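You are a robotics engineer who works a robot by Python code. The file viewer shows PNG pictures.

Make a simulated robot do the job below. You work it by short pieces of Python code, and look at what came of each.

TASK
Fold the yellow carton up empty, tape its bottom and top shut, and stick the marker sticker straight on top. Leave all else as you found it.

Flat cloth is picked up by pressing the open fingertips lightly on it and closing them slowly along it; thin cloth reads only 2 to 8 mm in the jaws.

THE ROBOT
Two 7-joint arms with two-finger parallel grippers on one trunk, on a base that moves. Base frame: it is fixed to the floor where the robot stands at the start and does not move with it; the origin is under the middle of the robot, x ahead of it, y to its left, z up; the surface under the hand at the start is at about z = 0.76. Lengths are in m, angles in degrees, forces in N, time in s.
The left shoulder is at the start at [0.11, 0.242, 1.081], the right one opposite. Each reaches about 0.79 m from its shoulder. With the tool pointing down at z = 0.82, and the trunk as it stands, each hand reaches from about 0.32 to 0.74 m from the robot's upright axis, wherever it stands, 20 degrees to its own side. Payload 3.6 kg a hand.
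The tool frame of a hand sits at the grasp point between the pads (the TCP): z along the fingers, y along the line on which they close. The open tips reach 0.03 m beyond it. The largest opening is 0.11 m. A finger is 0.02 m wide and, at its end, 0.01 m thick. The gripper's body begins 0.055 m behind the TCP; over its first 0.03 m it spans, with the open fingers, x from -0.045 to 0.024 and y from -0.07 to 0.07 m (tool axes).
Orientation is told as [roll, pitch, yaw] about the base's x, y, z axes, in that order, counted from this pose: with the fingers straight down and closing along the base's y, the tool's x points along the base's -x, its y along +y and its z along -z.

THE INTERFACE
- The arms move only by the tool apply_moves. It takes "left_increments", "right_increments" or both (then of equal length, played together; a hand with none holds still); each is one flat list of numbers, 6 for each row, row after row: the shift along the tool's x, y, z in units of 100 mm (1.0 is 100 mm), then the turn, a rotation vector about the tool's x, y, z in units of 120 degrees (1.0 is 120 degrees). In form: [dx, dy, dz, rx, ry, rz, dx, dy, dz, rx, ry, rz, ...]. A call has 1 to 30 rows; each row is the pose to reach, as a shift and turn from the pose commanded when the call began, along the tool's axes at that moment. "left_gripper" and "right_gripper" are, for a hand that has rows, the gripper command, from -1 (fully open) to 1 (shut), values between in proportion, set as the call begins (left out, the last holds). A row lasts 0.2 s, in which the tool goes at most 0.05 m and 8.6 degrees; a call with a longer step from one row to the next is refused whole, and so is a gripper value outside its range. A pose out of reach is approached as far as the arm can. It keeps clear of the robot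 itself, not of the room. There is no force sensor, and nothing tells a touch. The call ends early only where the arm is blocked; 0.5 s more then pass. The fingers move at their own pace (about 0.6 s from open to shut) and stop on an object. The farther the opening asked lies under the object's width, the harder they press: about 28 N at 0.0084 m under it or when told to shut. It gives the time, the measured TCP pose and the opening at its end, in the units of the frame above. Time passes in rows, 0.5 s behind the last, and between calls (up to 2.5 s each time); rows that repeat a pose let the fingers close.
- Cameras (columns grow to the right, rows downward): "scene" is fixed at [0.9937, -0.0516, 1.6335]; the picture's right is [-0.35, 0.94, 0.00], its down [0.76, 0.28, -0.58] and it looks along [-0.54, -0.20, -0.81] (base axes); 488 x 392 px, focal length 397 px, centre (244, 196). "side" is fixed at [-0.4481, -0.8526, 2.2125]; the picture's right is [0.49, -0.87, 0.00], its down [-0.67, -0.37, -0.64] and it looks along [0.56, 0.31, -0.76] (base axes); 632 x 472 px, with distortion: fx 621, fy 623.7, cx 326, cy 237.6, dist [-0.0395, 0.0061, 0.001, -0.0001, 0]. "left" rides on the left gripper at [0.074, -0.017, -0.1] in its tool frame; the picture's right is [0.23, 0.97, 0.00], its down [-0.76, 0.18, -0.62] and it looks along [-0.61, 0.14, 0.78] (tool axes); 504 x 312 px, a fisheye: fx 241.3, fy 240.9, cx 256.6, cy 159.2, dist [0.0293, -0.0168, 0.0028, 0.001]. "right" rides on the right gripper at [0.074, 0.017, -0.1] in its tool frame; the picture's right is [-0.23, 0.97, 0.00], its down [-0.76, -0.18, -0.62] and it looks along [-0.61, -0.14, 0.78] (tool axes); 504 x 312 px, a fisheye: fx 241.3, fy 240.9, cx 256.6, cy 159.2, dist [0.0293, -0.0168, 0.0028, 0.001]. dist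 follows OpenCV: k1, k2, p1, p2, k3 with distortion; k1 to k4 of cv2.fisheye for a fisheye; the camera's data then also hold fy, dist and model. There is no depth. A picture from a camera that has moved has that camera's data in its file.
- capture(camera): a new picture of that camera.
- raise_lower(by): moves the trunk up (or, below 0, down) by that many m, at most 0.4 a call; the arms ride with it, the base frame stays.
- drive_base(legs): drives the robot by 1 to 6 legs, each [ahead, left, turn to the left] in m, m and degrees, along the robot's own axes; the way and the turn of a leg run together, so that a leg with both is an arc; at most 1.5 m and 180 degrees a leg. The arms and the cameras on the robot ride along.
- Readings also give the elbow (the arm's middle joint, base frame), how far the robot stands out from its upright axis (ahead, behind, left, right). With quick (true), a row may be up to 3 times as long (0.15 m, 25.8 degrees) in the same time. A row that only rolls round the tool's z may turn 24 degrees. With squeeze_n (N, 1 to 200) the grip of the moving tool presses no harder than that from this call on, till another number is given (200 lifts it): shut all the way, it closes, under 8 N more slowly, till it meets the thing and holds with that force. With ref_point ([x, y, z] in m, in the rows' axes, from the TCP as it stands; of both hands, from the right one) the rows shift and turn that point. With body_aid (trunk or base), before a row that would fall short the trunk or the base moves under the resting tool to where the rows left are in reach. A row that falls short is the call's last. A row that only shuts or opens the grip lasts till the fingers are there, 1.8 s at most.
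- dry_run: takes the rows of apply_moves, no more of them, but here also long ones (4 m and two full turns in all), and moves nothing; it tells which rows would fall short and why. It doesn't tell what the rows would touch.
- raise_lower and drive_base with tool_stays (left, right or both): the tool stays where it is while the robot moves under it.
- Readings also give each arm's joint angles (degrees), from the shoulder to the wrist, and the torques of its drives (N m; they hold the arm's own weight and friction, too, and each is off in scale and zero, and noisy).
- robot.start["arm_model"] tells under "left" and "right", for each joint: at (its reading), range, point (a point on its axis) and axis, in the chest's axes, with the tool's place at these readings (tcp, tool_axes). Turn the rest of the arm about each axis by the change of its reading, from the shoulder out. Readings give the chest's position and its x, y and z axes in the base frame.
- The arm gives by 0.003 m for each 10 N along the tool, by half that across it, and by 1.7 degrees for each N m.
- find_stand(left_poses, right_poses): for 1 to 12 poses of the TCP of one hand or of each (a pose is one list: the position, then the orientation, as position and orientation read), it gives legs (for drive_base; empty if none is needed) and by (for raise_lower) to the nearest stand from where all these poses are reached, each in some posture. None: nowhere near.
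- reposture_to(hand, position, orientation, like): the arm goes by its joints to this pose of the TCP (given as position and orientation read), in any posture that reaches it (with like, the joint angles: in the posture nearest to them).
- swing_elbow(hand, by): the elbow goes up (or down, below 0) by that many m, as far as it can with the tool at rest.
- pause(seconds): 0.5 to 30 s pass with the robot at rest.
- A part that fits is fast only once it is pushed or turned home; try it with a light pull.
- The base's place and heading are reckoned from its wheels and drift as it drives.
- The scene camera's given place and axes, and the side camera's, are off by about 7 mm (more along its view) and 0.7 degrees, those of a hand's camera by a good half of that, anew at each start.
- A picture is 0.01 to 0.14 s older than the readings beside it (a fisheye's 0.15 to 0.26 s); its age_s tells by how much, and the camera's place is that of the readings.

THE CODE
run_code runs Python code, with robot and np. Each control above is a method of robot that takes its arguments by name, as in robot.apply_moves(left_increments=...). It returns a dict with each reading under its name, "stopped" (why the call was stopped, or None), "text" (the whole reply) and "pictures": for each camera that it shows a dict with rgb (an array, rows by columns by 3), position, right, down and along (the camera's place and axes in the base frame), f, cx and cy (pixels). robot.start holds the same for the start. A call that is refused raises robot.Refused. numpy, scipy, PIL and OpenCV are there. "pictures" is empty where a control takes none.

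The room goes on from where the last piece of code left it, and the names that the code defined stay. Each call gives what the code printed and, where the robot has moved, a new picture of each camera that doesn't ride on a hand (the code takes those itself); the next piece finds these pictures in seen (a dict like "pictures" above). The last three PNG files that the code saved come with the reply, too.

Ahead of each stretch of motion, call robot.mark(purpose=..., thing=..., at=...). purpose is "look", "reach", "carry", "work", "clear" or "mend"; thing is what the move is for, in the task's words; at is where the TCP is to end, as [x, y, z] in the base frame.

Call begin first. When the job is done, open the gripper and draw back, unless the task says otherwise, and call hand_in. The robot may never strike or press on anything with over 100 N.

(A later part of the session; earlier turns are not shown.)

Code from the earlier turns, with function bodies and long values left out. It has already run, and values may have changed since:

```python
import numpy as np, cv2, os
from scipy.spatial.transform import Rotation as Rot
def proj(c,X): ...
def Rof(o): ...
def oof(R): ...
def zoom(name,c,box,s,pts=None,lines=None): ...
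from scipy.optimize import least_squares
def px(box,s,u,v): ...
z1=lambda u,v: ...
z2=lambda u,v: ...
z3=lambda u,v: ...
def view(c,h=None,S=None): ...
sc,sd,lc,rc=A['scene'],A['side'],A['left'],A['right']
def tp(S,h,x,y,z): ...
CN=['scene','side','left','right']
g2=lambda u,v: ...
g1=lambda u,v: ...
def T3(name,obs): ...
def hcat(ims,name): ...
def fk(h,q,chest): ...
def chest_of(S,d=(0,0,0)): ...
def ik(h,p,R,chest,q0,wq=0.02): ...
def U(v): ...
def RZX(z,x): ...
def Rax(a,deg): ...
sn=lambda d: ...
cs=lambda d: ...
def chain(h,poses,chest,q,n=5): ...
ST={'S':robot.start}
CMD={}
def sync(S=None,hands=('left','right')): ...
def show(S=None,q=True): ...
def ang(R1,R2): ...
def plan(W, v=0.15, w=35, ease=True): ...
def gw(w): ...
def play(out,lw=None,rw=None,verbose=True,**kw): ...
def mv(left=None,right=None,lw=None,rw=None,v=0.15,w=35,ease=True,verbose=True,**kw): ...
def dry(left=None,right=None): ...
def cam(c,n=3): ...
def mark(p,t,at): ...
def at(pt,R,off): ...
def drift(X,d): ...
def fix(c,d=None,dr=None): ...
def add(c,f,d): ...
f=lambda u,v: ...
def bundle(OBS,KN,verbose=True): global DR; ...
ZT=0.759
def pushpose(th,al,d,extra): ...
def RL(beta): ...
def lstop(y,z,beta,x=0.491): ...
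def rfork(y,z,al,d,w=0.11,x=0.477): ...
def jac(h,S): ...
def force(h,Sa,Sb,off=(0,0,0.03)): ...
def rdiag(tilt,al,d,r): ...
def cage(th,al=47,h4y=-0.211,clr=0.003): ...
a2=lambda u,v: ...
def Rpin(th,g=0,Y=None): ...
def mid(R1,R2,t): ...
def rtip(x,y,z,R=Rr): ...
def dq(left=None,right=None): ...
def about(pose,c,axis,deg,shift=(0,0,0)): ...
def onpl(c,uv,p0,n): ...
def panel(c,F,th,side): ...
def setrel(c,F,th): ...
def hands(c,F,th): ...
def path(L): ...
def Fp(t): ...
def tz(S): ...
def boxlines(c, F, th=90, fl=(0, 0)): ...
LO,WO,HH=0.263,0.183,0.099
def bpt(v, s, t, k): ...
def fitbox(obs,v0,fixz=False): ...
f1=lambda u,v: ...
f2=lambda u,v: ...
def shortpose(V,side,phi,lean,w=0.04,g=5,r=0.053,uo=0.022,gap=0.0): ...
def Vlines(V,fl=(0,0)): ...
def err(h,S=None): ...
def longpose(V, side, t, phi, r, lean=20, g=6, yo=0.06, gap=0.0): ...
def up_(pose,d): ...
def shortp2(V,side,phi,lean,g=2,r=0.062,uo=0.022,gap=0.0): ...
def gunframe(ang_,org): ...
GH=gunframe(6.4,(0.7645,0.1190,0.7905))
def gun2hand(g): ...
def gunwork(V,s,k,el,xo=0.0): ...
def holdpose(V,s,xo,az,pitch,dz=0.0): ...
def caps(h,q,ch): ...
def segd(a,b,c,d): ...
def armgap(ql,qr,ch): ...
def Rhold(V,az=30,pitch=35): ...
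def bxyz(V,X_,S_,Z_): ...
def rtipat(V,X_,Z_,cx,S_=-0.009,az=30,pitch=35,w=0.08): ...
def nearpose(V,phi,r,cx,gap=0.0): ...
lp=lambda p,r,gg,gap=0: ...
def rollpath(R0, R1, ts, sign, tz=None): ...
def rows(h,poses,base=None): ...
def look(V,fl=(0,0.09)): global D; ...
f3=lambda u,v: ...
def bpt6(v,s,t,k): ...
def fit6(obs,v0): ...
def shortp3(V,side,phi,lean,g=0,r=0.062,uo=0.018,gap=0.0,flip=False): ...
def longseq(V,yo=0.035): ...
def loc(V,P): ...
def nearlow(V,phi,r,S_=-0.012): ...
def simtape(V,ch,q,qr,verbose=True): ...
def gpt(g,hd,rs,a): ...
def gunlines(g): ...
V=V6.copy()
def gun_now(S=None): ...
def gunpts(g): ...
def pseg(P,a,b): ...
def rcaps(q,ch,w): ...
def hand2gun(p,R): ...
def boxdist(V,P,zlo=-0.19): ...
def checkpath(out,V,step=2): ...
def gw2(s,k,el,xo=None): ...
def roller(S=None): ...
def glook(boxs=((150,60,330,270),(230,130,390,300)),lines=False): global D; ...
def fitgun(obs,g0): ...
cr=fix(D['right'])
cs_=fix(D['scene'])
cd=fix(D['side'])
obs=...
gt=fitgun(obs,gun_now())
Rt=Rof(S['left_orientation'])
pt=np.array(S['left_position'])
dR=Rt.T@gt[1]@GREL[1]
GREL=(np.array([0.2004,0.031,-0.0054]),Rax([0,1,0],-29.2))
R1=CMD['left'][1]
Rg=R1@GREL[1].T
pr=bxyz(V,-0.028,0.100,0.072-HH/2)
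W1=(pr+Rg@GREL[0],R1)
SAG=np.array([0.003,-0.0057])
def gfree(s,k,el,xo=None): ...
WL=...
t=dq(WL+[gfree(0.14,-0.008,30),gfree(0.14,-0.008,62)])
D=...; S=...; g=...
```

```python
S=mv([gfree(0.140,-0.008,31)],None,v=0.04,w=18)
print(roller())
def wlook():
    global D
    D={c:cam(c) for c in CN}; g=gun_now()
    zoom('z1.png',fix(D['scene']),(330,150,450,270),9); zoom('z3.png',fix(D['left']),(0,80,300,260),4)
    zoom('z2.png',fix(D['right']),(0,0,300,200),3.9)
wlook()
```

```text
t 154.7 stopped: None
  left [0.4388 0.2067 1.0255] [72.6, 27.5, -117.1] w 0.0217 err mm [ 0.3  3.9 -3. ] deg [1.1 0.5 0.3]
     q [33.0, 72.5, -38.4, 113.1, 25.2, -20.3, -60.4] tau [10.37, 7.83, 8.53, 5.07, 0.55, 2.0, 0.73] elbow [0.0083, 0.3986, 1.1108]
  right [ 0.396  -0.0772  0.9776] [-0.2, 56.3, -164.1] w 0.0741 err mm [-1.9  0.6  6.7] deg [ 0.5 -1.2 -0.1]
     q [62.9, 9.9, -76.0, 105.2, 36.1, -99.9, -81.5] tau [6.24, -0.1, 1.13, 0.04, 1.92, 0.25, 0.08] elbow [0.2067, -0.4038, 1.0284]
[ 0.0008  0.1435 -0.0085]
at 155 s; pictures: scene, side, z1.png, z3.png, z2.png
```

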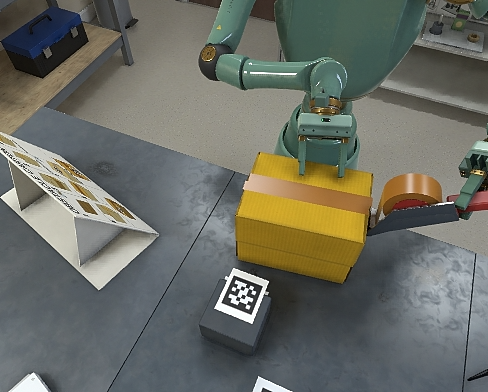

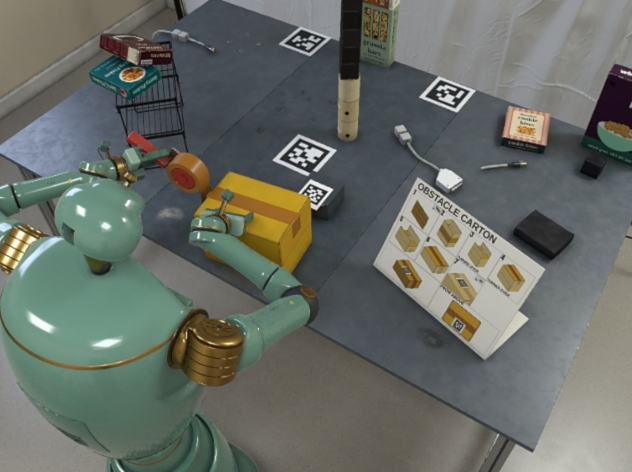

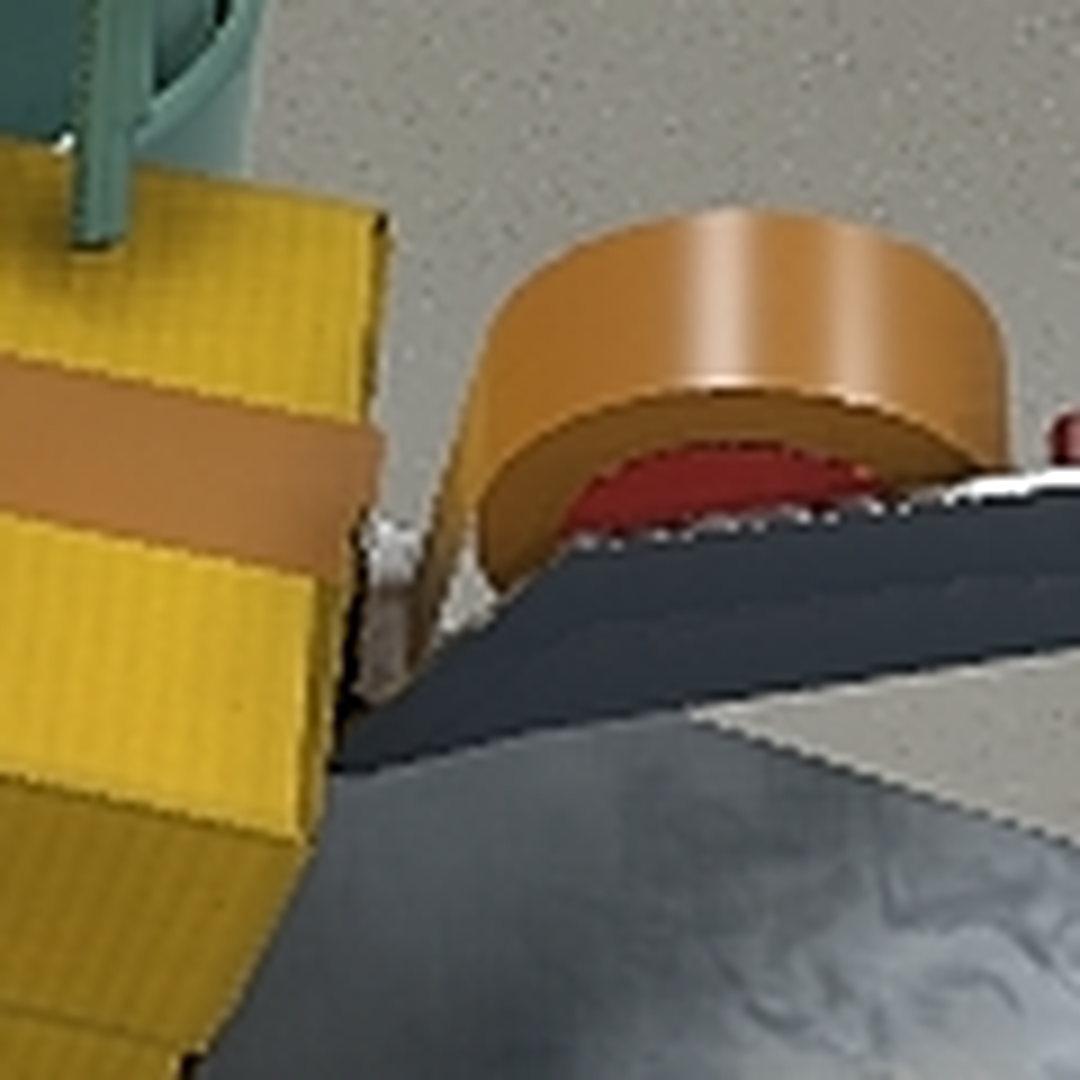

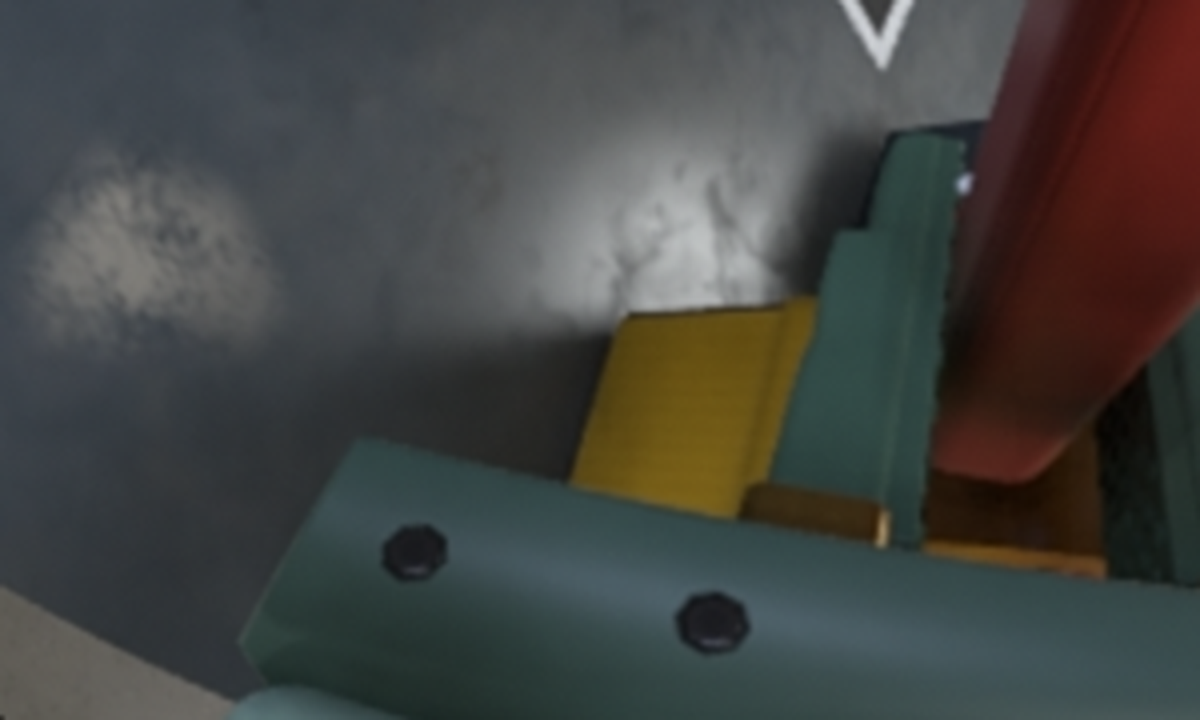

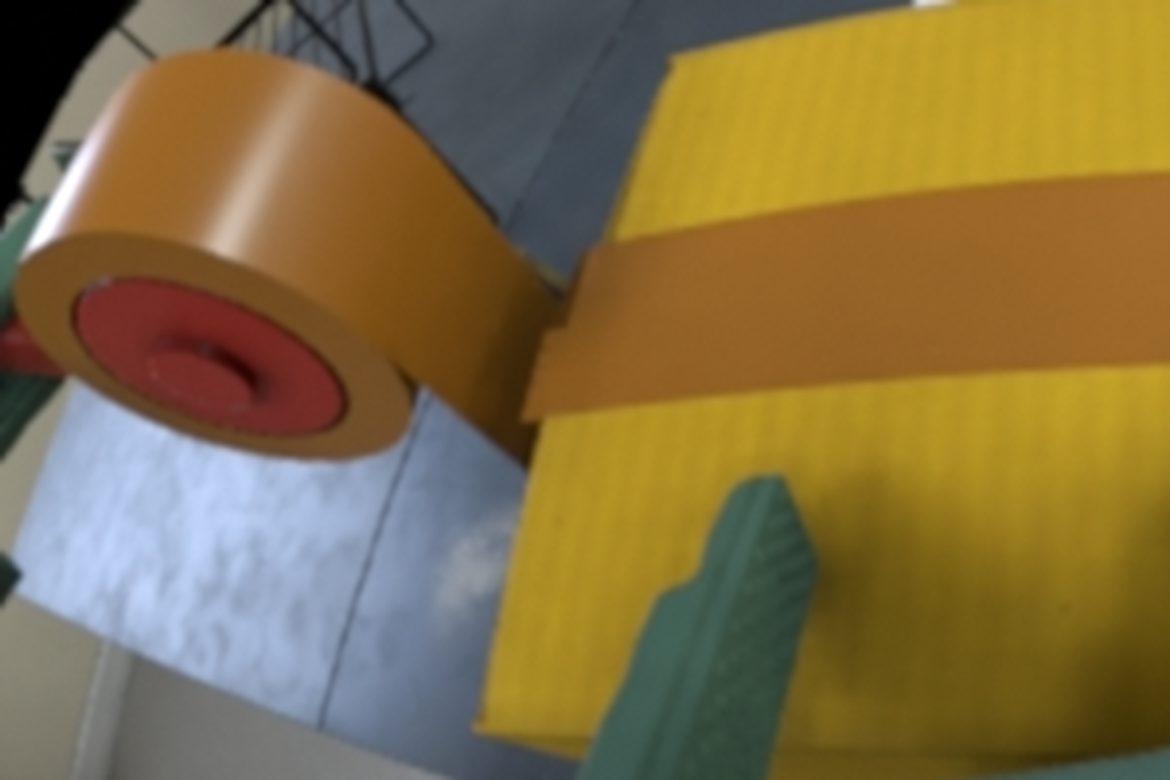

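```python
g=gun_now()
for u in ((575,545),(335,765)):
    P=onpl(fix(sc),px((330,150),9,*u),gpt(g,0,0,0.03),g[1][:,2]); print('plate',np.round(g[1].T@(P-g[0]),4))
SAG=np.array([0.003,-0.0045])
WL=[gfree(0.140,-0.008,44),gfree(0.141,-0.008,56)]
mark('work','tape gun cutting the tape',WL[-1][0])
S=mv(WL,None,v=0.06,w=18)
print(roller())
wlook()
```

```text
plate [0.077  0.0777 0.03  ]
plate [0.001  0.0035 0.03  ]
t 156.8 stopped: None
  left [0.4451 0.1411 1.0809] [52.7, 47.3, -129.4] w 0.0225 err mm [-0.7  6.3 -0.1] deg [1.3 0.2 0.5]
     q [57.6, 63.3, -50.6, 122.4, 45.5, -62.5, -73.4] tau [10.99, 0.55, 6.71, 4.9, 0.69, 2.03, 0.81] elbow [0.0738, 0.3739, 1.1107]
  right [ 0.3959 -0.077   0.9776] [-0.2, 56.3, -164.2] w 0.0741 err mm [-2.   0.8  6.7] deg [ 0.5 -1.2 -0.2]
     q [62.8, 9.9, -76.0, 105.2, 36.1, -99.9, -81.4] tau [6.11, 0.04, 0.9, 0.08, 1.95, 0.25, 0.06] elbow [0.2067, -0.4038, 1.0284]
[ 0.0006  0.1488 -0.0056]
at 157 s; pictures: scene, side, z1.png, z3.png, z2.png
```

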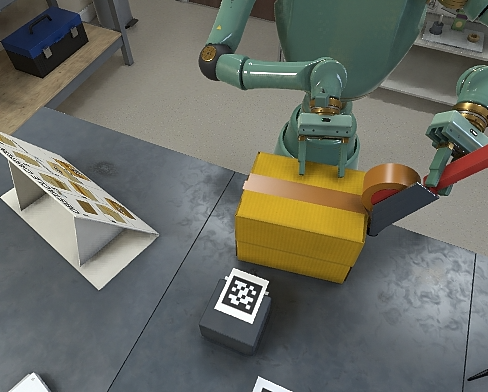

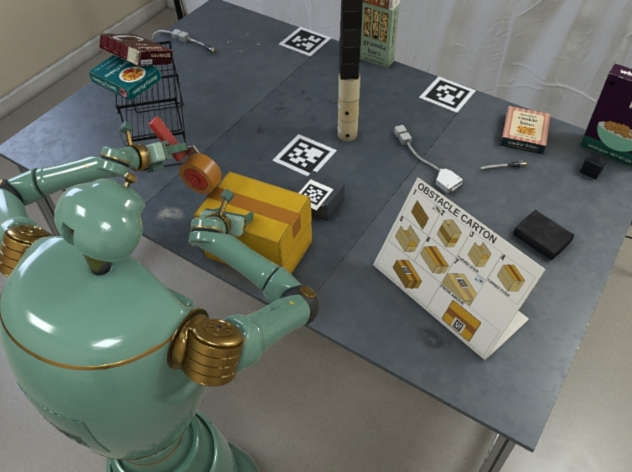

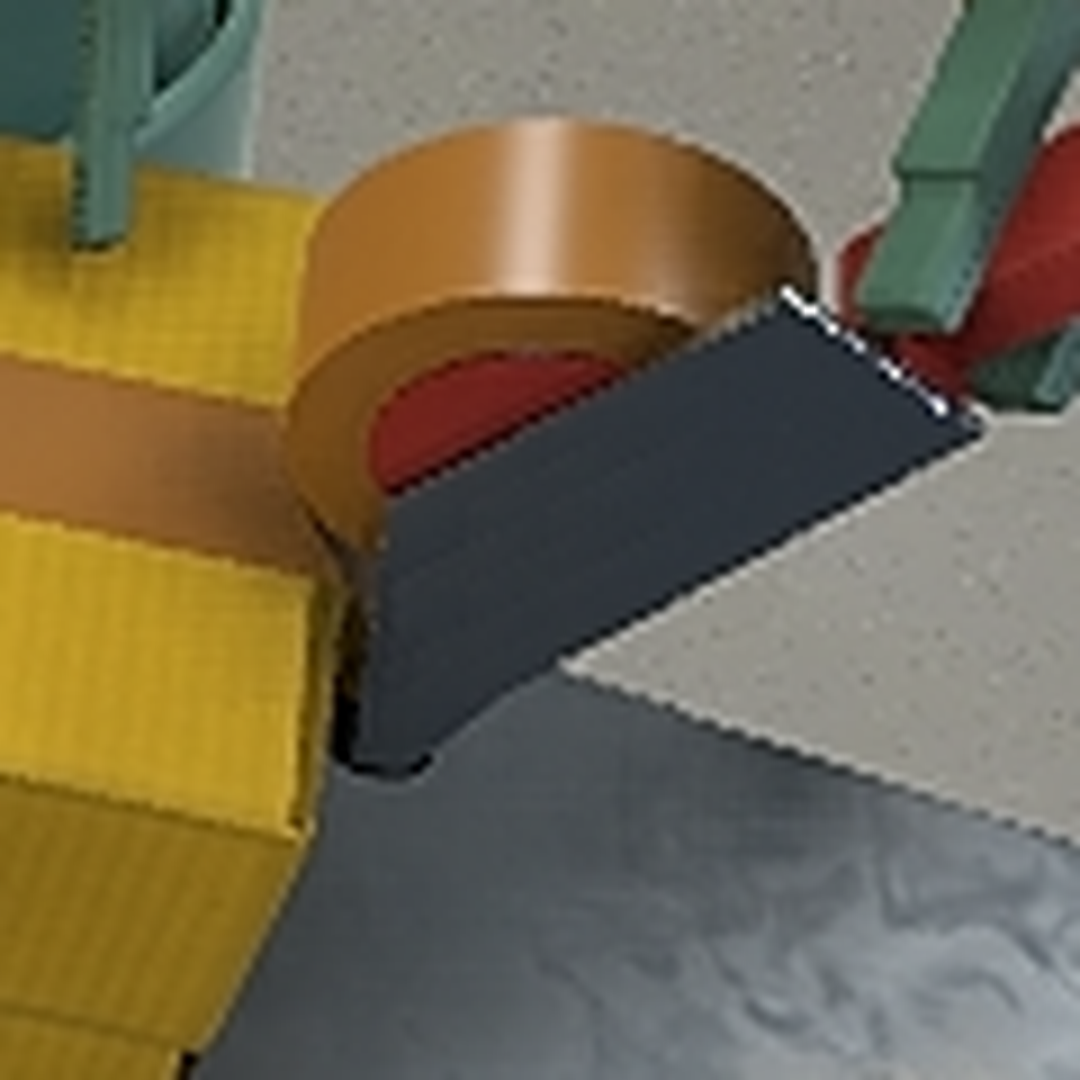

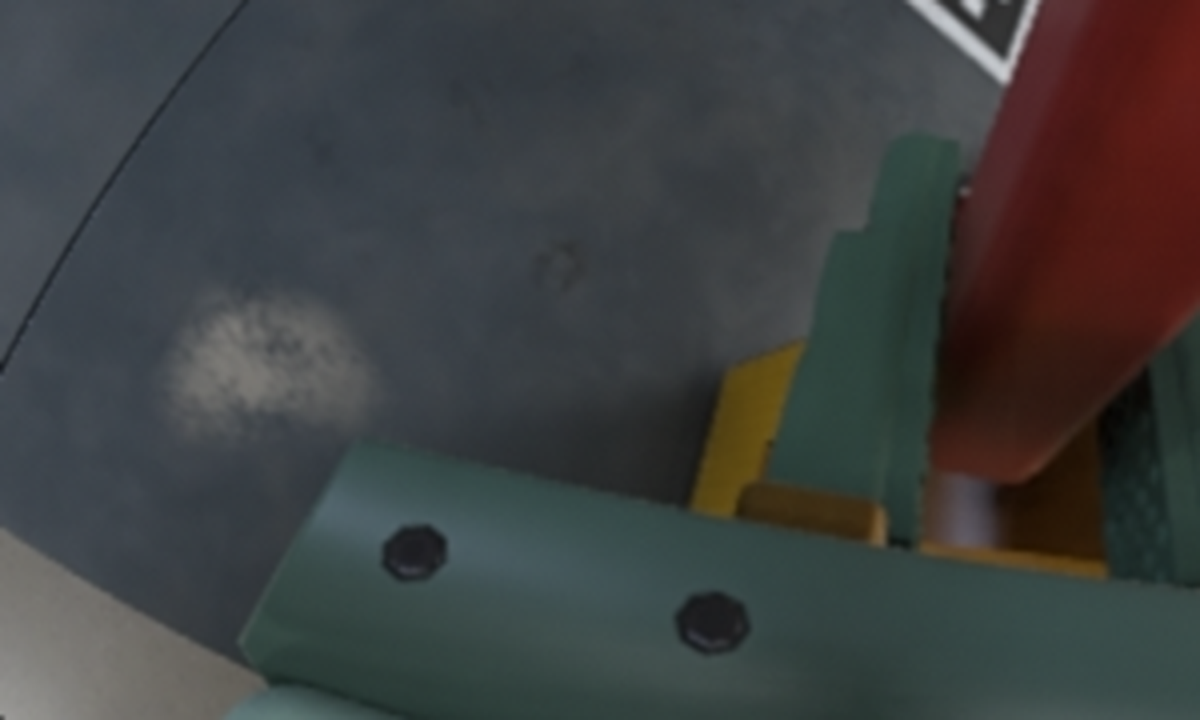

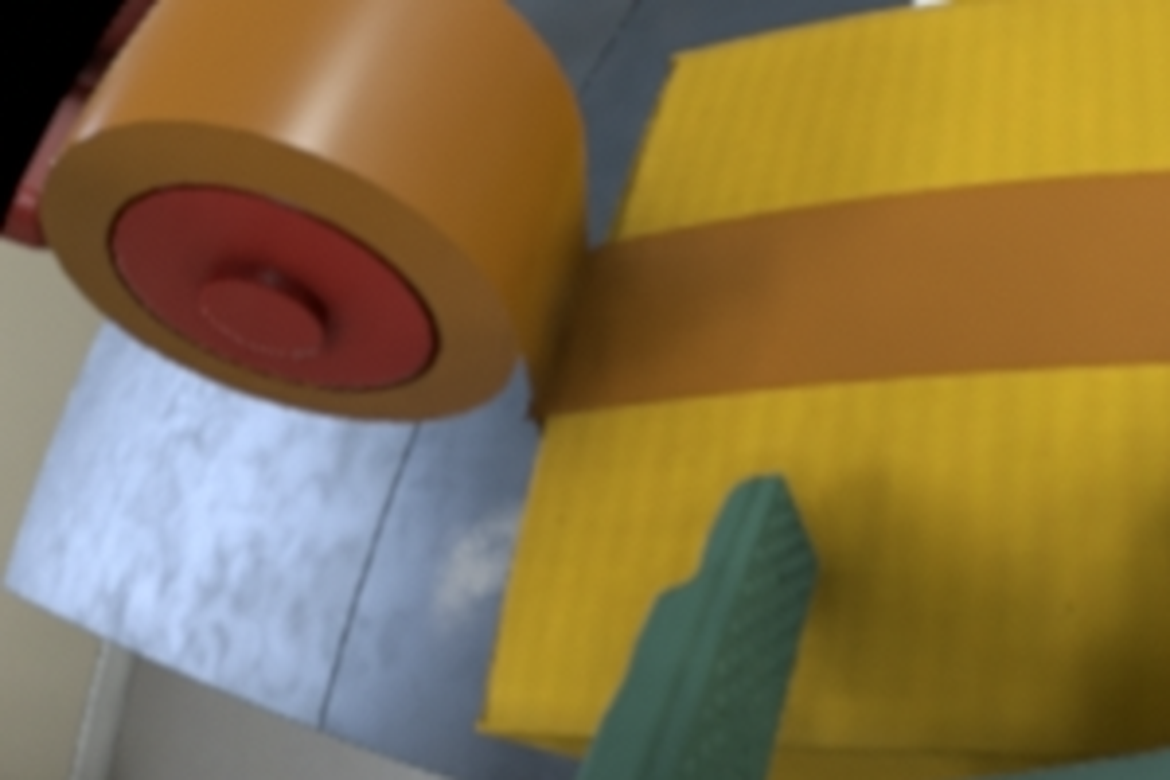

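```python
S=mv([gfree(0.168,-0.010,52)],None,v=0.05,w=18)
print(roller())
wlook()
```

```text
t 158.4 stopped: None
  left [0.4401 0.1759 1.0716] [57.6, 43.4, -126.4] w 0.0219 err mm [-1.5  1.8 -0.9] deg [ 0.1  0.3 -0. ]
     q [53.0, 70.6, -48.9, 120.2, 44.2, -47.9, -75.1] tau [11.04, 6.96, 8.9, 2.03, -0.77, 0.73, 0.28] elbow [0.0424, 0.3914, 1.1254]
  right [ 0.3971 -0.0772  0.9776] [-0.2, 56.3, -164.2] w 0.0741 err mm [-0.8  0.6  6.7] deg [ 0.5 -1.2 -0.2]
     q [62.9, 9.9, -76.0, 105.2, 36.2, -99.9, -81.5] tau [6.06, -0.28, 1.04, 0.1, 1.91, 0.23, 0.09] elbow [0.2067, -0.4038, 1.0284]
[-0.0022  0.1674 -0.0067]
at 158 s; pictures: scene, side, z1.png, z3.png, z2.png
```

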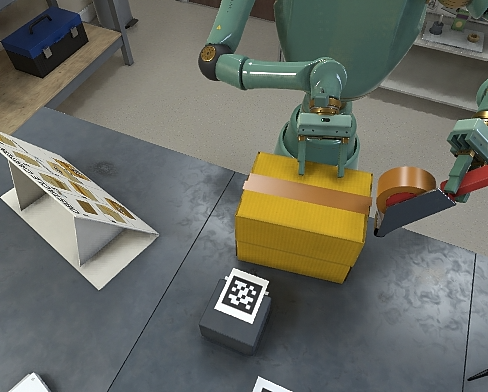

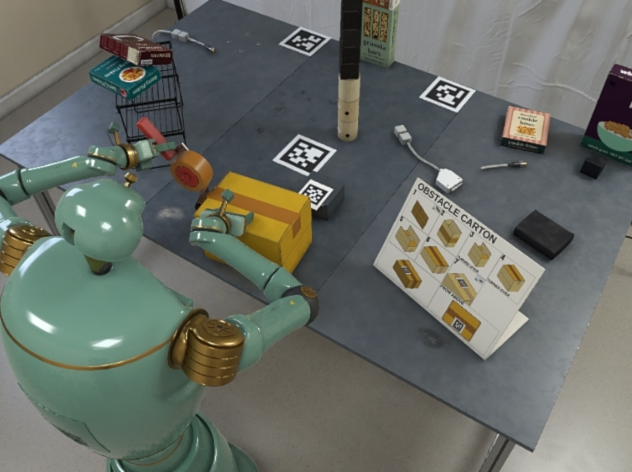

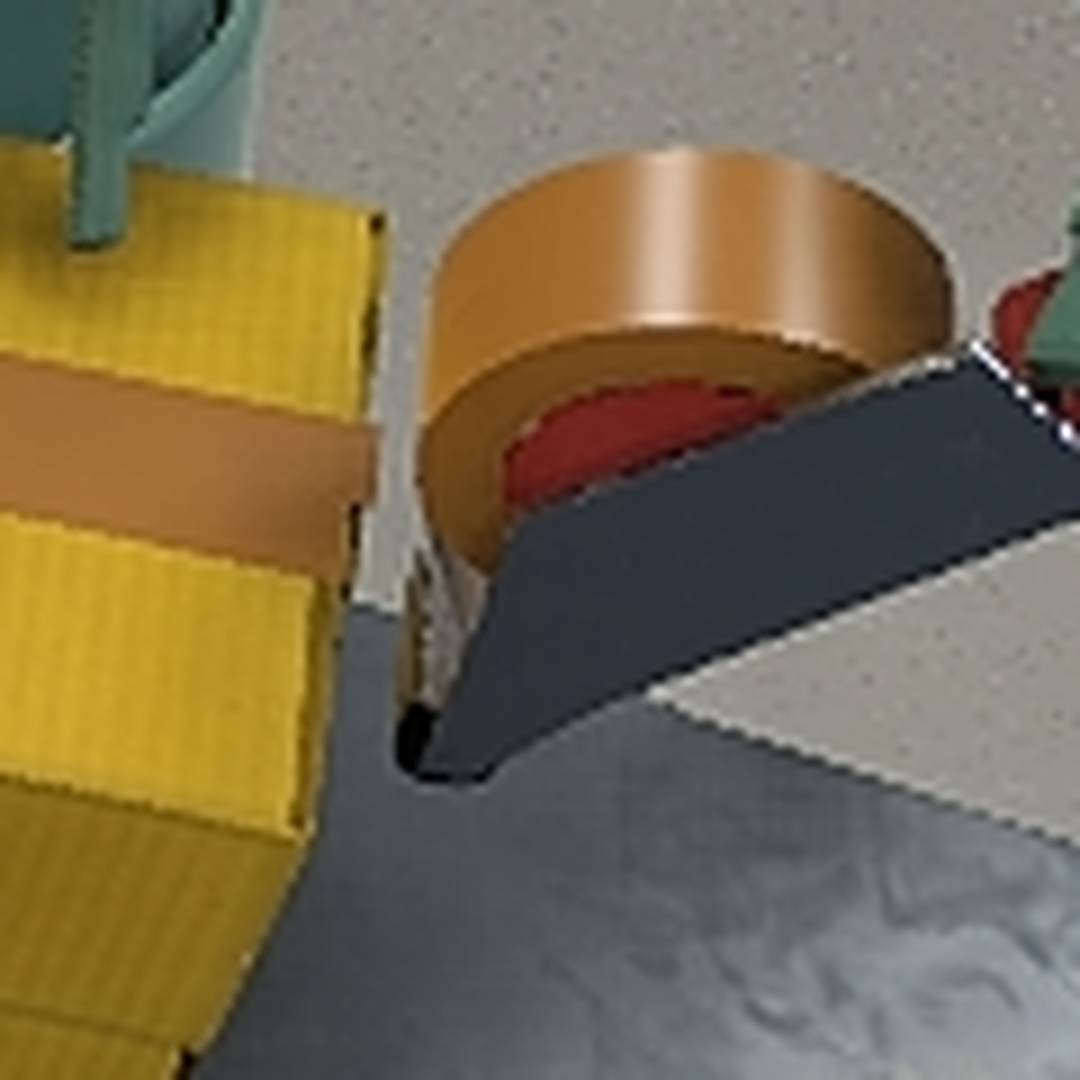

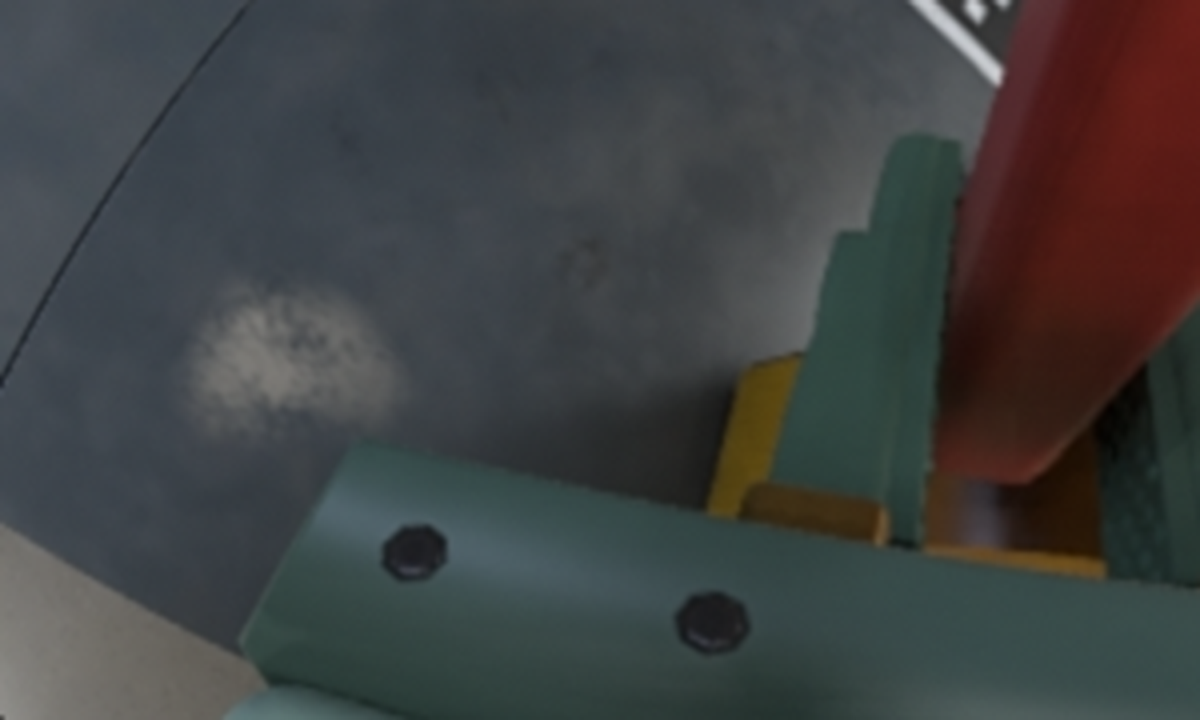

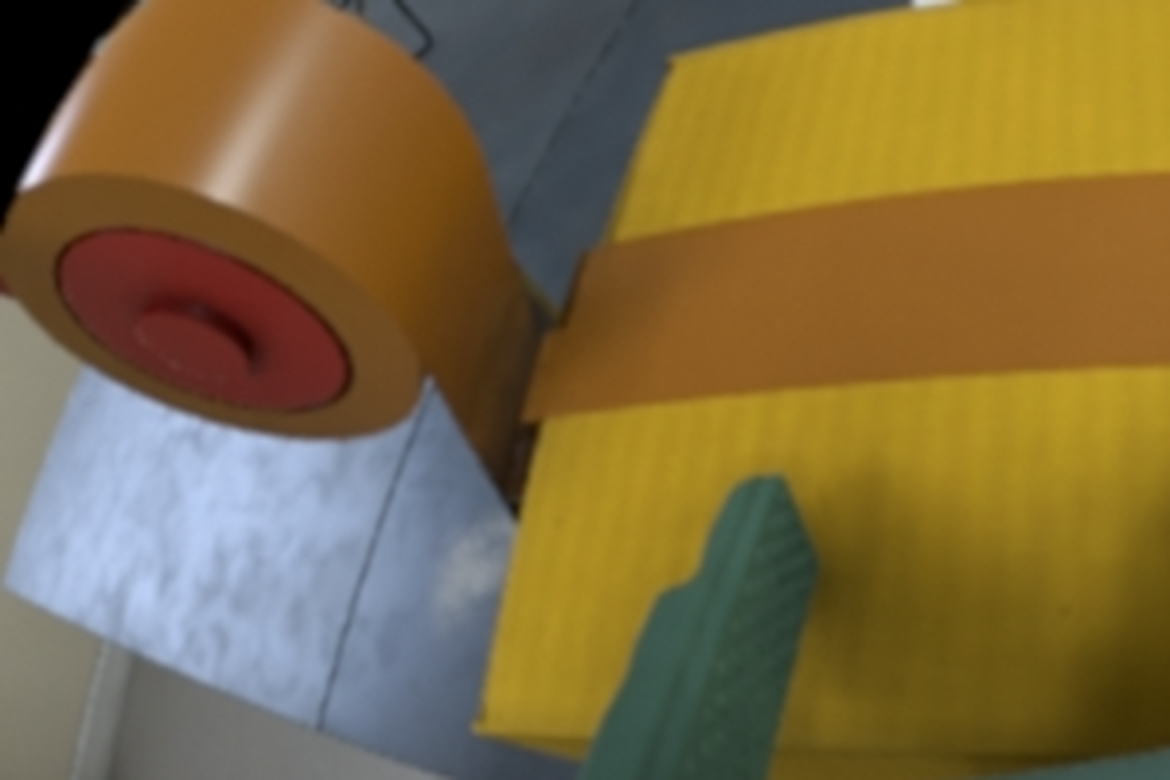

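```python
def camat(h,p,R):
    # calibrated hand camera as it would stand at TCP pose (p,R)
    c=dict(fix(D[h])); S=ST['S']; p0=np.array(S[h+'_position']); R0=Rof(S[h+'_orientation']); M=R@R0.T
    c['position']=p+M@(np.array(c['position'])-p0)
    for k in ('right','down','along'): c[k]=M@np.array(c[k])
    return c
l0=CMD['left']
GHp=(GH[0]+np.array([0,0.0,0.0]),GH[1]); gH=gun2hand(GHp)
print(np.round(gH[0],4),np.round(oof(gH[1]),1))
ts=[0.15,0.35,0.6,0.85,1.0]; Rs=rollpath(l0[1],gH[1],ts,-1)
Ps=[np.array(x) for x in ((0.44,0.235,1.07),(0.46,0.245,1.05),(0.50,0.215,1.0),(0.545,0.16,0.91))]+[gH[0]+np.array([0,0.004,0.035])]
WL=list(zip(Ps,Rs)); out=plan({'left':WL},0.15,38)
checkpath(out['left'],V)
leg=np.array([bxyz(V,x,0.1315,z) for x in (-0.024,0.024) for z in (0,-0.06)])
for i,(p,R) in enumerate(out['left']):
    if i%2==0: print(i,np.round(proj(camat('left',p,R),leg)).astype(int).tolist())
```

```text
[0.5619 0.1275 0.7959] [  0.  -29.2   6.4]
0 [0.441 0.187 1.072] q [ 53  72 -48 119  46 -47 -73] e 0.0 gun-right (0.08, 'f-1') arm 0.187 ('body', 'body') box 0.026 maxy 0.26 minz 0.888
2 [0.44  0.229 1.071] q [ 53  76 -47 115  57 -44 -69] e 0.0 gun-right (0.102, 'f-1') arm 0.233 ('body', 'body') box 0.035 maxy 0.31 minz 0.905
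4 [0.443 0.24  1.066] q [ 54  75 -47 113  63 -49 -58] e 0.0 gun-right (0.086, 'f-1') arm 0.249 ('wrist', 'body') box 0.018 maxy 0.33 minz 0.923
6 [0.455 0.245 1.055] q [ 55  71 -46 109  67 -55 -46] e 0.0 gun-right (0.088, 'f-1') arm 0.251 ('body', 'body') box 0.017 maxy 0.34 minz 0.939
8 [0.467 0.243 1.042] q [ 57  67 -46 105  69 -61 -33] e 0.0 gun-right (0.111, 'f-1') arm 0.239 ('body', 'body') box 0.009 maxy 0.34 minz 0.951
10 [0.483 0.231 1.024] q [ 58  61 -47 101  69 -67 -17] e 0.0 gun-right (0.15, 'f-1') arm 0.219 ('body', 'body') box 0.029 maxy 0.32 minz 0.955
12 [0.499 0.216 1.001] q [ 59  54 -47  96  69 -72  -3] e 0.0 gun-right (0.193, 'f-1') arm 0.201 ('body', 'body') box 0.06 maxy 0.3 minz 0.952
14 [0.517 0.197 0.973] q [ 60  47 -48  89  66 -77  12] e 0.0 gun-right (0.212, 'f-1') arm 0.185 ('body', 'body') box 0.074 maxy 0.27 minz 0.935
16 [0.535 0.174 0.937] q [ 60  39 -48  81  63 -78  26] e 0.0 gun-right (0.218, 'f-1') arm 0.164 ('body', 'fing') box 0.077 maxy 0.22 minz 0.901
18 [0.549 0.154 0.896] q [ 60  31 -48  70  59 -78  37] e 0.0 gun-right (0.197, 'f-1') arm 0.148 ('body', 'fing') box 0.086 maxy 0.22 minz 0.86
20 [0.56  0.136 0.845] q [ 60  23 -48  56  54 -73  47] e 0.0 gun-right (0.189, 'f-1') arm 0.138 ('fore', 'body') box 0.071 maxy 0.22 minz 0.809
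21 [0.562 0.131 0.831] q [ 60  20 -48  51  53 -71  49] e 0.0 gun-right (0.191, 'f-1') arm 0.132 ('fore', 'body') box 0.066 maxy 0.22 minz 0.795
0 [[247, 237], [215, 233], [254, 200], [222, 201]]
2 [[233, 241], [202, 230], [245, 210], [214, 202]]
4 [[204, 241], [174, 223], [222, 212], [192, 197]]
6 [[170, 241], [144, 215], [195, 216], [167, 193]]
8 [[133, 237], [110, 203], [164, 216], [139, 185]]
10 [[93, 228], [75, 184], [130, 213], [111, 172]]
12 [[52, 214], [43, 157], [97, 205], [85, 153]]
14 [[3, 204], [6, 128], [59, 204], [56, 135]]
16 [[-55, 201], [-33, 92], [19, 212], [29, 117]]
18 [[-142, 237], [-88, 56], [-28, 256], [-3, 113]]
20 [[-333, 499], [-284, 68], [-70, 400], [-69, 182]]
at 158 s; pictures: none, as the robot has not moved
```

```python
ts=[0.13,0.33,0.55,0.70]; Rs=rollpath(l0[1],gH[1],ts,-1)
Ps=[np.array(x) for x in ((0.44,0.235,1.09),(0.46,0.255,1.08),(0.495,0.24,1.03),(0.52,0.215,0.975))]
WL=list(zip(Ps,Rs)); out=plan({'left':WL},0.15,38)
checkpath(out['left'],V,3)
print(np.round(proj(camat('left',*WL[-1]),leg)))
t=dq(WL+[(gH[0]+np.array([0,0.004,0.035]),gH[1]),gH]); print(t)
if 'every row' in t:
    mark('carry','tape gun',gH[0])
    S=play(out)
    D={c:cam(c) for c in CN}
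    zoom('z3.png',fix(D['left']),(0,40,300,280),4,leg)
```

```text
0 [0.441 0.188 1.077] q [ 53  72 -48 119  47 -47 -74] e 0.0 gun-right (0.082, 'f-1') arm 0.19 ('body', 'body') box 0.027 maxy 0.26 minz 0.893
3 [0.441 0.24  1.09 ] q [ 56  77 -47 114  65 -48 -66] e 0.0 gun-right (0.096, 'f-1') arm 0.256 ('body', 'body') box 0.033 maxy 0.33 minz 0.934
6 [0.457 0.255 1.082] q [ 59  72 -46 108  73 -57 -50] e 0.0 gun-right (0.101, 'f-1') arm 0.267 ('body', 'body') box 0.033 maxy 0.35 minz 0.964
9 [0.477 0.25  1.06 ] q [ 61  65 -47 102  74 -66 -29] e 0.0 gun-right (0.14, 'f-1') arm 0.246 ('body', 'body') box 0.033 maxy 0.34 minz 0.978
12 [0.5   0.236 1.02 ] q [ 62  57 -48  95  73 -71  -8] e 0.0 gun-right (0.201, 'f-1') arm 0.222 ('body', 'body') box 0.071 maxy 0.32 minz 0.968
15 [0.52  0.215 0.975] q [ 61  49 -49  87  69 -74  10] e 0.0 gun-right (0.229, 'f-1') arm 0.202 ('body', 'body') box 0.092 maxy 0.28 minz 0.937
[[ -5. 199.]
 [ -1. 127.]
 [ 47. 201.]
 [ 46. 135.]]
every row is in reach
t 162.2 stopped: None
  left [0.5195 0.216  0.9721] [27.2, -29.9, -47.9] w 0.0219 err mm [-0.5  1.  -2.9] deg [0.2 0.7 0.2]
     q [61.4, 49.1, -50.0, 86.5, 69.7, -74.3, 10.0] tau [16.33, 5.49, 8.8, 4.13, -0.53, 0.86, 0.11] elbow [0.1315, 0.3286, 1.0862]
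  right [ 0.3972 -0.0772  0.9776] [-0.2, 56.3, -164.2] w 0.0741 err mm [-0.7  0.6  6.7] deg [ 0.5 -1.2 -0.2]
     q [61.9, 9.7, -75.4, 105.0, 35.4, -99.7, -82.3] tau [5.8, -0.21, 0.66, -0.29, 2.01, 0.22, 0.09] elbow [0.2062, -0.4026, 1.0263]
at 162 s; pictures: scene, side, z3.png
```

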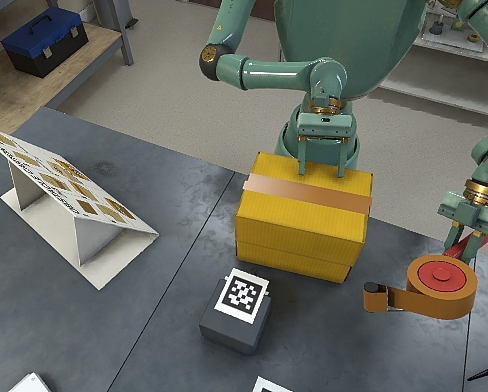

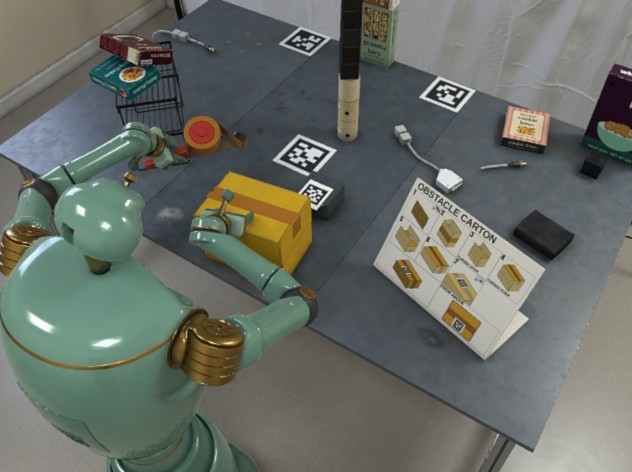

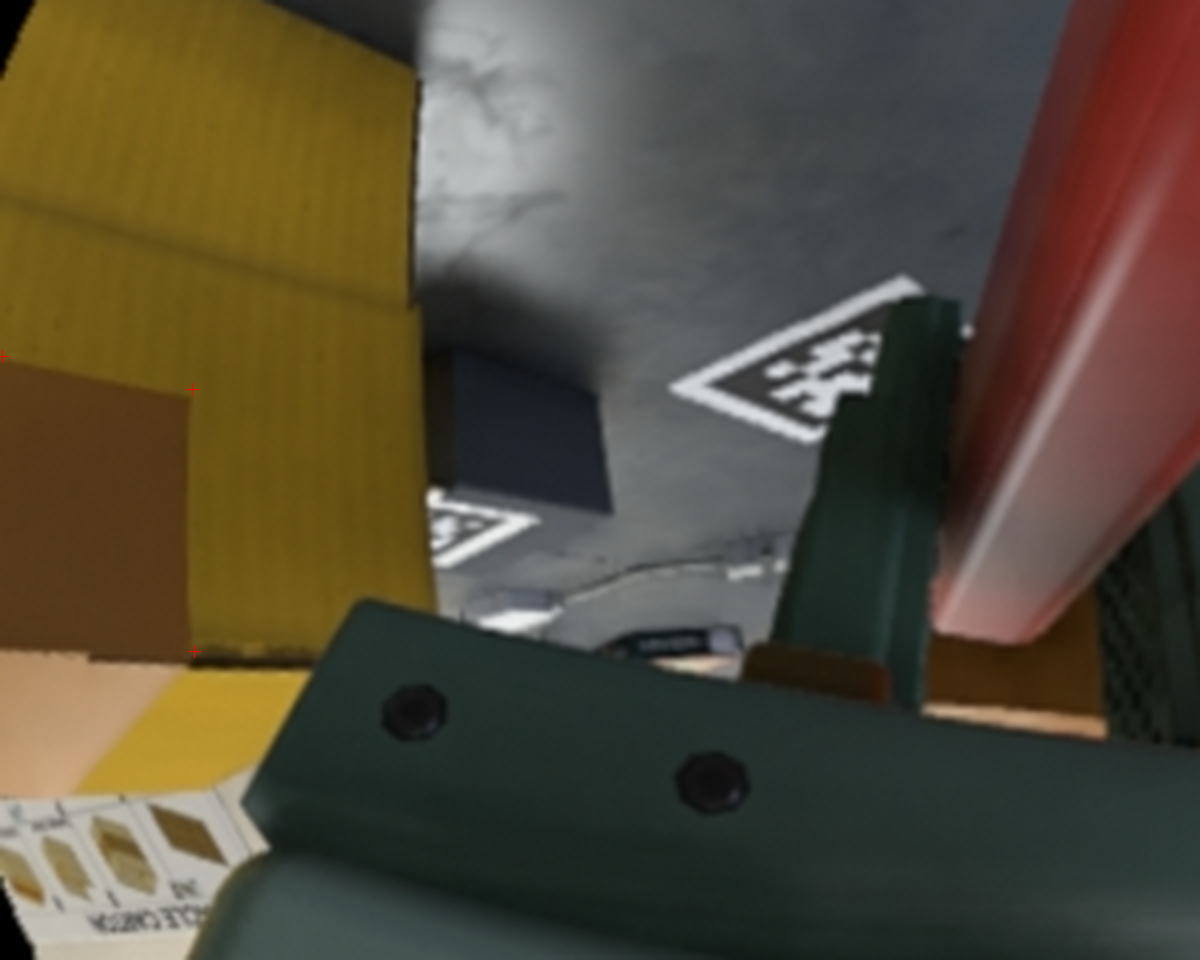

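```python
l0=CMD['left']
WL=[(gH[0]+np.array([-0.012,0.03,0.10]),mid(l0[1],gH[1],0.65)),(gH[0]+np.array([0,0.0,0.03]),gH[1]),(gH[0]+np.array([0,-0.001,0.003]),gH[1])]
mark('carry','tape gun',WL[-1][0])
S=mv(WL,None,v=[0.15,0.12,0.04],w=38)
D={c:cam(c) for c in CN}
zoom('z1.png',fix(D['scene']),(330,200,460,392),6,None,gunlines(GH))
print(np.round(gun_now()[0],4), np.round(gun_now()[1],3))
def sqpose(c,Rc,side,lam,d,camtop,skew,k0=-0.014):
    # two open fingertips on an end wall; d: gap (below 0: pressed); lam: lean toward the carton's -Z
    Rw=Rc@Rax([0,0,1],skew); n=side*Rw[:,1]; Z=Rc[:,2]
    z=-n*cs(lam)-Z*sn(lam); xu=-n*sn(lam)+Z*cs(lam)
    R=RZX(z,xu if camtop else -xu)
    tip=np.array(c)+side*LO/2*Rc[:,1]+k0*Z+(d+0.008*abs(sn(lam)))*n
    return tip-0.03*z,R
def flip_path(c0,yaw0,c1,yaw1,sgn,camtop,skew,d=-0.007,k0=-0.014,lam0=28,lam1=35):
    ax0=np.array(c0)+np.array([0,0,k0]); ax1=np.array(c1)-np.array([0,0,k0]); out=[]
    for a,u,zz in ((0,0,0.912),(20,0.15,0.942),(50,0.4,0.945),(90,0.7,0.925),(130,0.9,0.90),(165,1,0.872),(180,1,ax1[2]+0.016),(180,1,ax1[2])):
        ax=ax0+(ax1-ax0)*u; ax[2]=zz
        Rc=Rax([0,0,1],yaw0+(yaw1-yaw0)*u)@Rax([0,1,0],sgn*a); c=ax-k0*Rc[:,2]
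        lam=(lam0-lam1)/2+(lam0+lam1)/2*cs(a)
        out.append((c,Rc,[sqpose(c,Rc,s,lam,d,ct,skew,k0) for s,ct in zip((1,-1),camtop)]))
    return out
ch=chest_of(S,(0,0,-0.09)); ql=np.array(S['left_joint angles']); qr=np.array(S['right_joint angles'])
c0=V[:3]; c1=np.array([0.448,-0.105,ZT+0.003+HH/2]); skew=V[4]-90
for sgn in (1,-1):
  for ct in (True,False):
    fp=flip_path(c0,V[3],c1,0,sgn,(ct,ct),skew)
    for j,(h,q) in enumerate((('left',ql),('right',qr))):
        p0,R0,_=fk(h,q,ch); p,R=fp[0][2][j]
        for sg in (1,-1):
            qq=q.copy(); Rs=rollpath(R0,R,np.linspace(0,1,7)[1:],sg); tot=sum(ang(a,b) for a,b in zip([R0]+Rs,Rs))
            if tot>260: continue
            for t,R_ in zip(np.linspace(0,1,7)[1:],Rs): qq,e,ea=ik(h,p0+(p-p0)*t,R_,ch,qq)
            Q=[qq]; E=[e+ea]
            for st in fp[1:]:
                qq,e,ea=ik(h,*st[2][j],ch,qq); Q.append(qq); E.append(e+ea)
            print(sgn,'top' if ct else 'under',h,'roll',sg,round(tot),'q0',np.round(Q[0]).astype(int),'q3',np.round(Q[3]).astype(int),'qend',np.round(Q[-1]).astype(int),'err',round(max(E),1))
```

```text
t 165.1 stopped: None
  left [0.5611 0.1286 0.7973] [-0.2, -29.1, 6.8] w 0.0219 err mm [-0.8  2.1 -1.6] deg [-0.2  0.1  0.3]
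     q [59.9, 17.7, -50.5, 44.3, 51.1, -63.6, 46.5] tau [18.72, 2.28, 4.03, 5.65, -0.61, 0.54, 0.05] elbow [0.1935, 0.1785, 1.0295]
  right [ 0.3971 -0.0773  0.9776] [-0.2, 56.3, -164.2] w 0.0741 err mm [-0.8  0.5  6.7] deg [ 0.5 -1.2 -0.2]
     q [61.9, 9.7, -75.4, 105.0, 35.4, -99.7, -82.3] tau [5.79, 0.04, 0.7, -0.29, 2.04, 0.37, 0.08] elbow [0.2062, -0.4026, 1.0263]
[0.7637 0.1212 0.7916] [[-0.993 -0.117 -0.001]
 [-0.117  0.993 -0.003]
 [ 0.002 -0.003 -1.   ]]
1 top left roll -1 124 q0 [ 60  35 -35  67 139 -99 139] q3 [ 44  45 -45  83 164 -53 172] qend [ 35  42 -54 116 164  56 172] err 118.1
1 top right roll -1 79 q0 [  60   -7   18   66  121 -164 -172] q3 [  51   -7   27   63  122 -140 -115] qend [  49    0    8   66  104 -137  -30] err 42.9
1 under left roll 1 101 q0 [  57   31  -26   67  135 -106  -36] q3 [ 48  30 -26  62 159 -96  32] qend [ 64  39 -61  67 141 -81 124] err 0.0
1 under right roll 1 150 q0 [  70   21  -43   52  138 -100  -45] q3 [ 56  30 -43  63 159 -83  27] qend [ 76  36 -82  66 151 -71 117] err 0.0
1 under right roll -1 234 q0 [ 108   18 -146   52 -132  -79  -91] q3 [ 103   27 -145   63 -107  -85  -19] qend [ 106   24 -146   66 -143  -61   77] err 0.0
-1 top left roll -1 124 q0 [ 60  35 -35  67 139 -99 139] q3 [  53   19   -7   53  149 -122   49] qend [  48    3   15   67  107 -144  -27] err 0.1
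-1 top right roll -1 79 q0 [  60   -7   18   66  121 -164 -172] q3 [  46   -3   13  105  147 -164 -172] qend [ 106   24 -146   66 -144  -61 -103] err 291.0
-1 under left roll 1 101 q0 [  57   31  -26   67  135 -106  -36] q3 [  53   15    1   53  145 -128 -126] qend [  47    2   14   76  124 -164 -172] err 44.8
-1 under right roll 1 150 q0 [  70   21  -43   52  138 -100  -45] q3 [  55   12  -10   47  147 -117 -137] qend [  48   -4   12   75  120 -164 -172] err 47.7
-1 under right roll -1 234 q0 [ 108   18 -146   52 -132  -79  -91] q3 [  77   30  -88   47 -153  -93 -172] qend [  80   12  -62   18 -164 -164 -172] err 118.0
at 165 s; pictures: scene, side, z1.png
```

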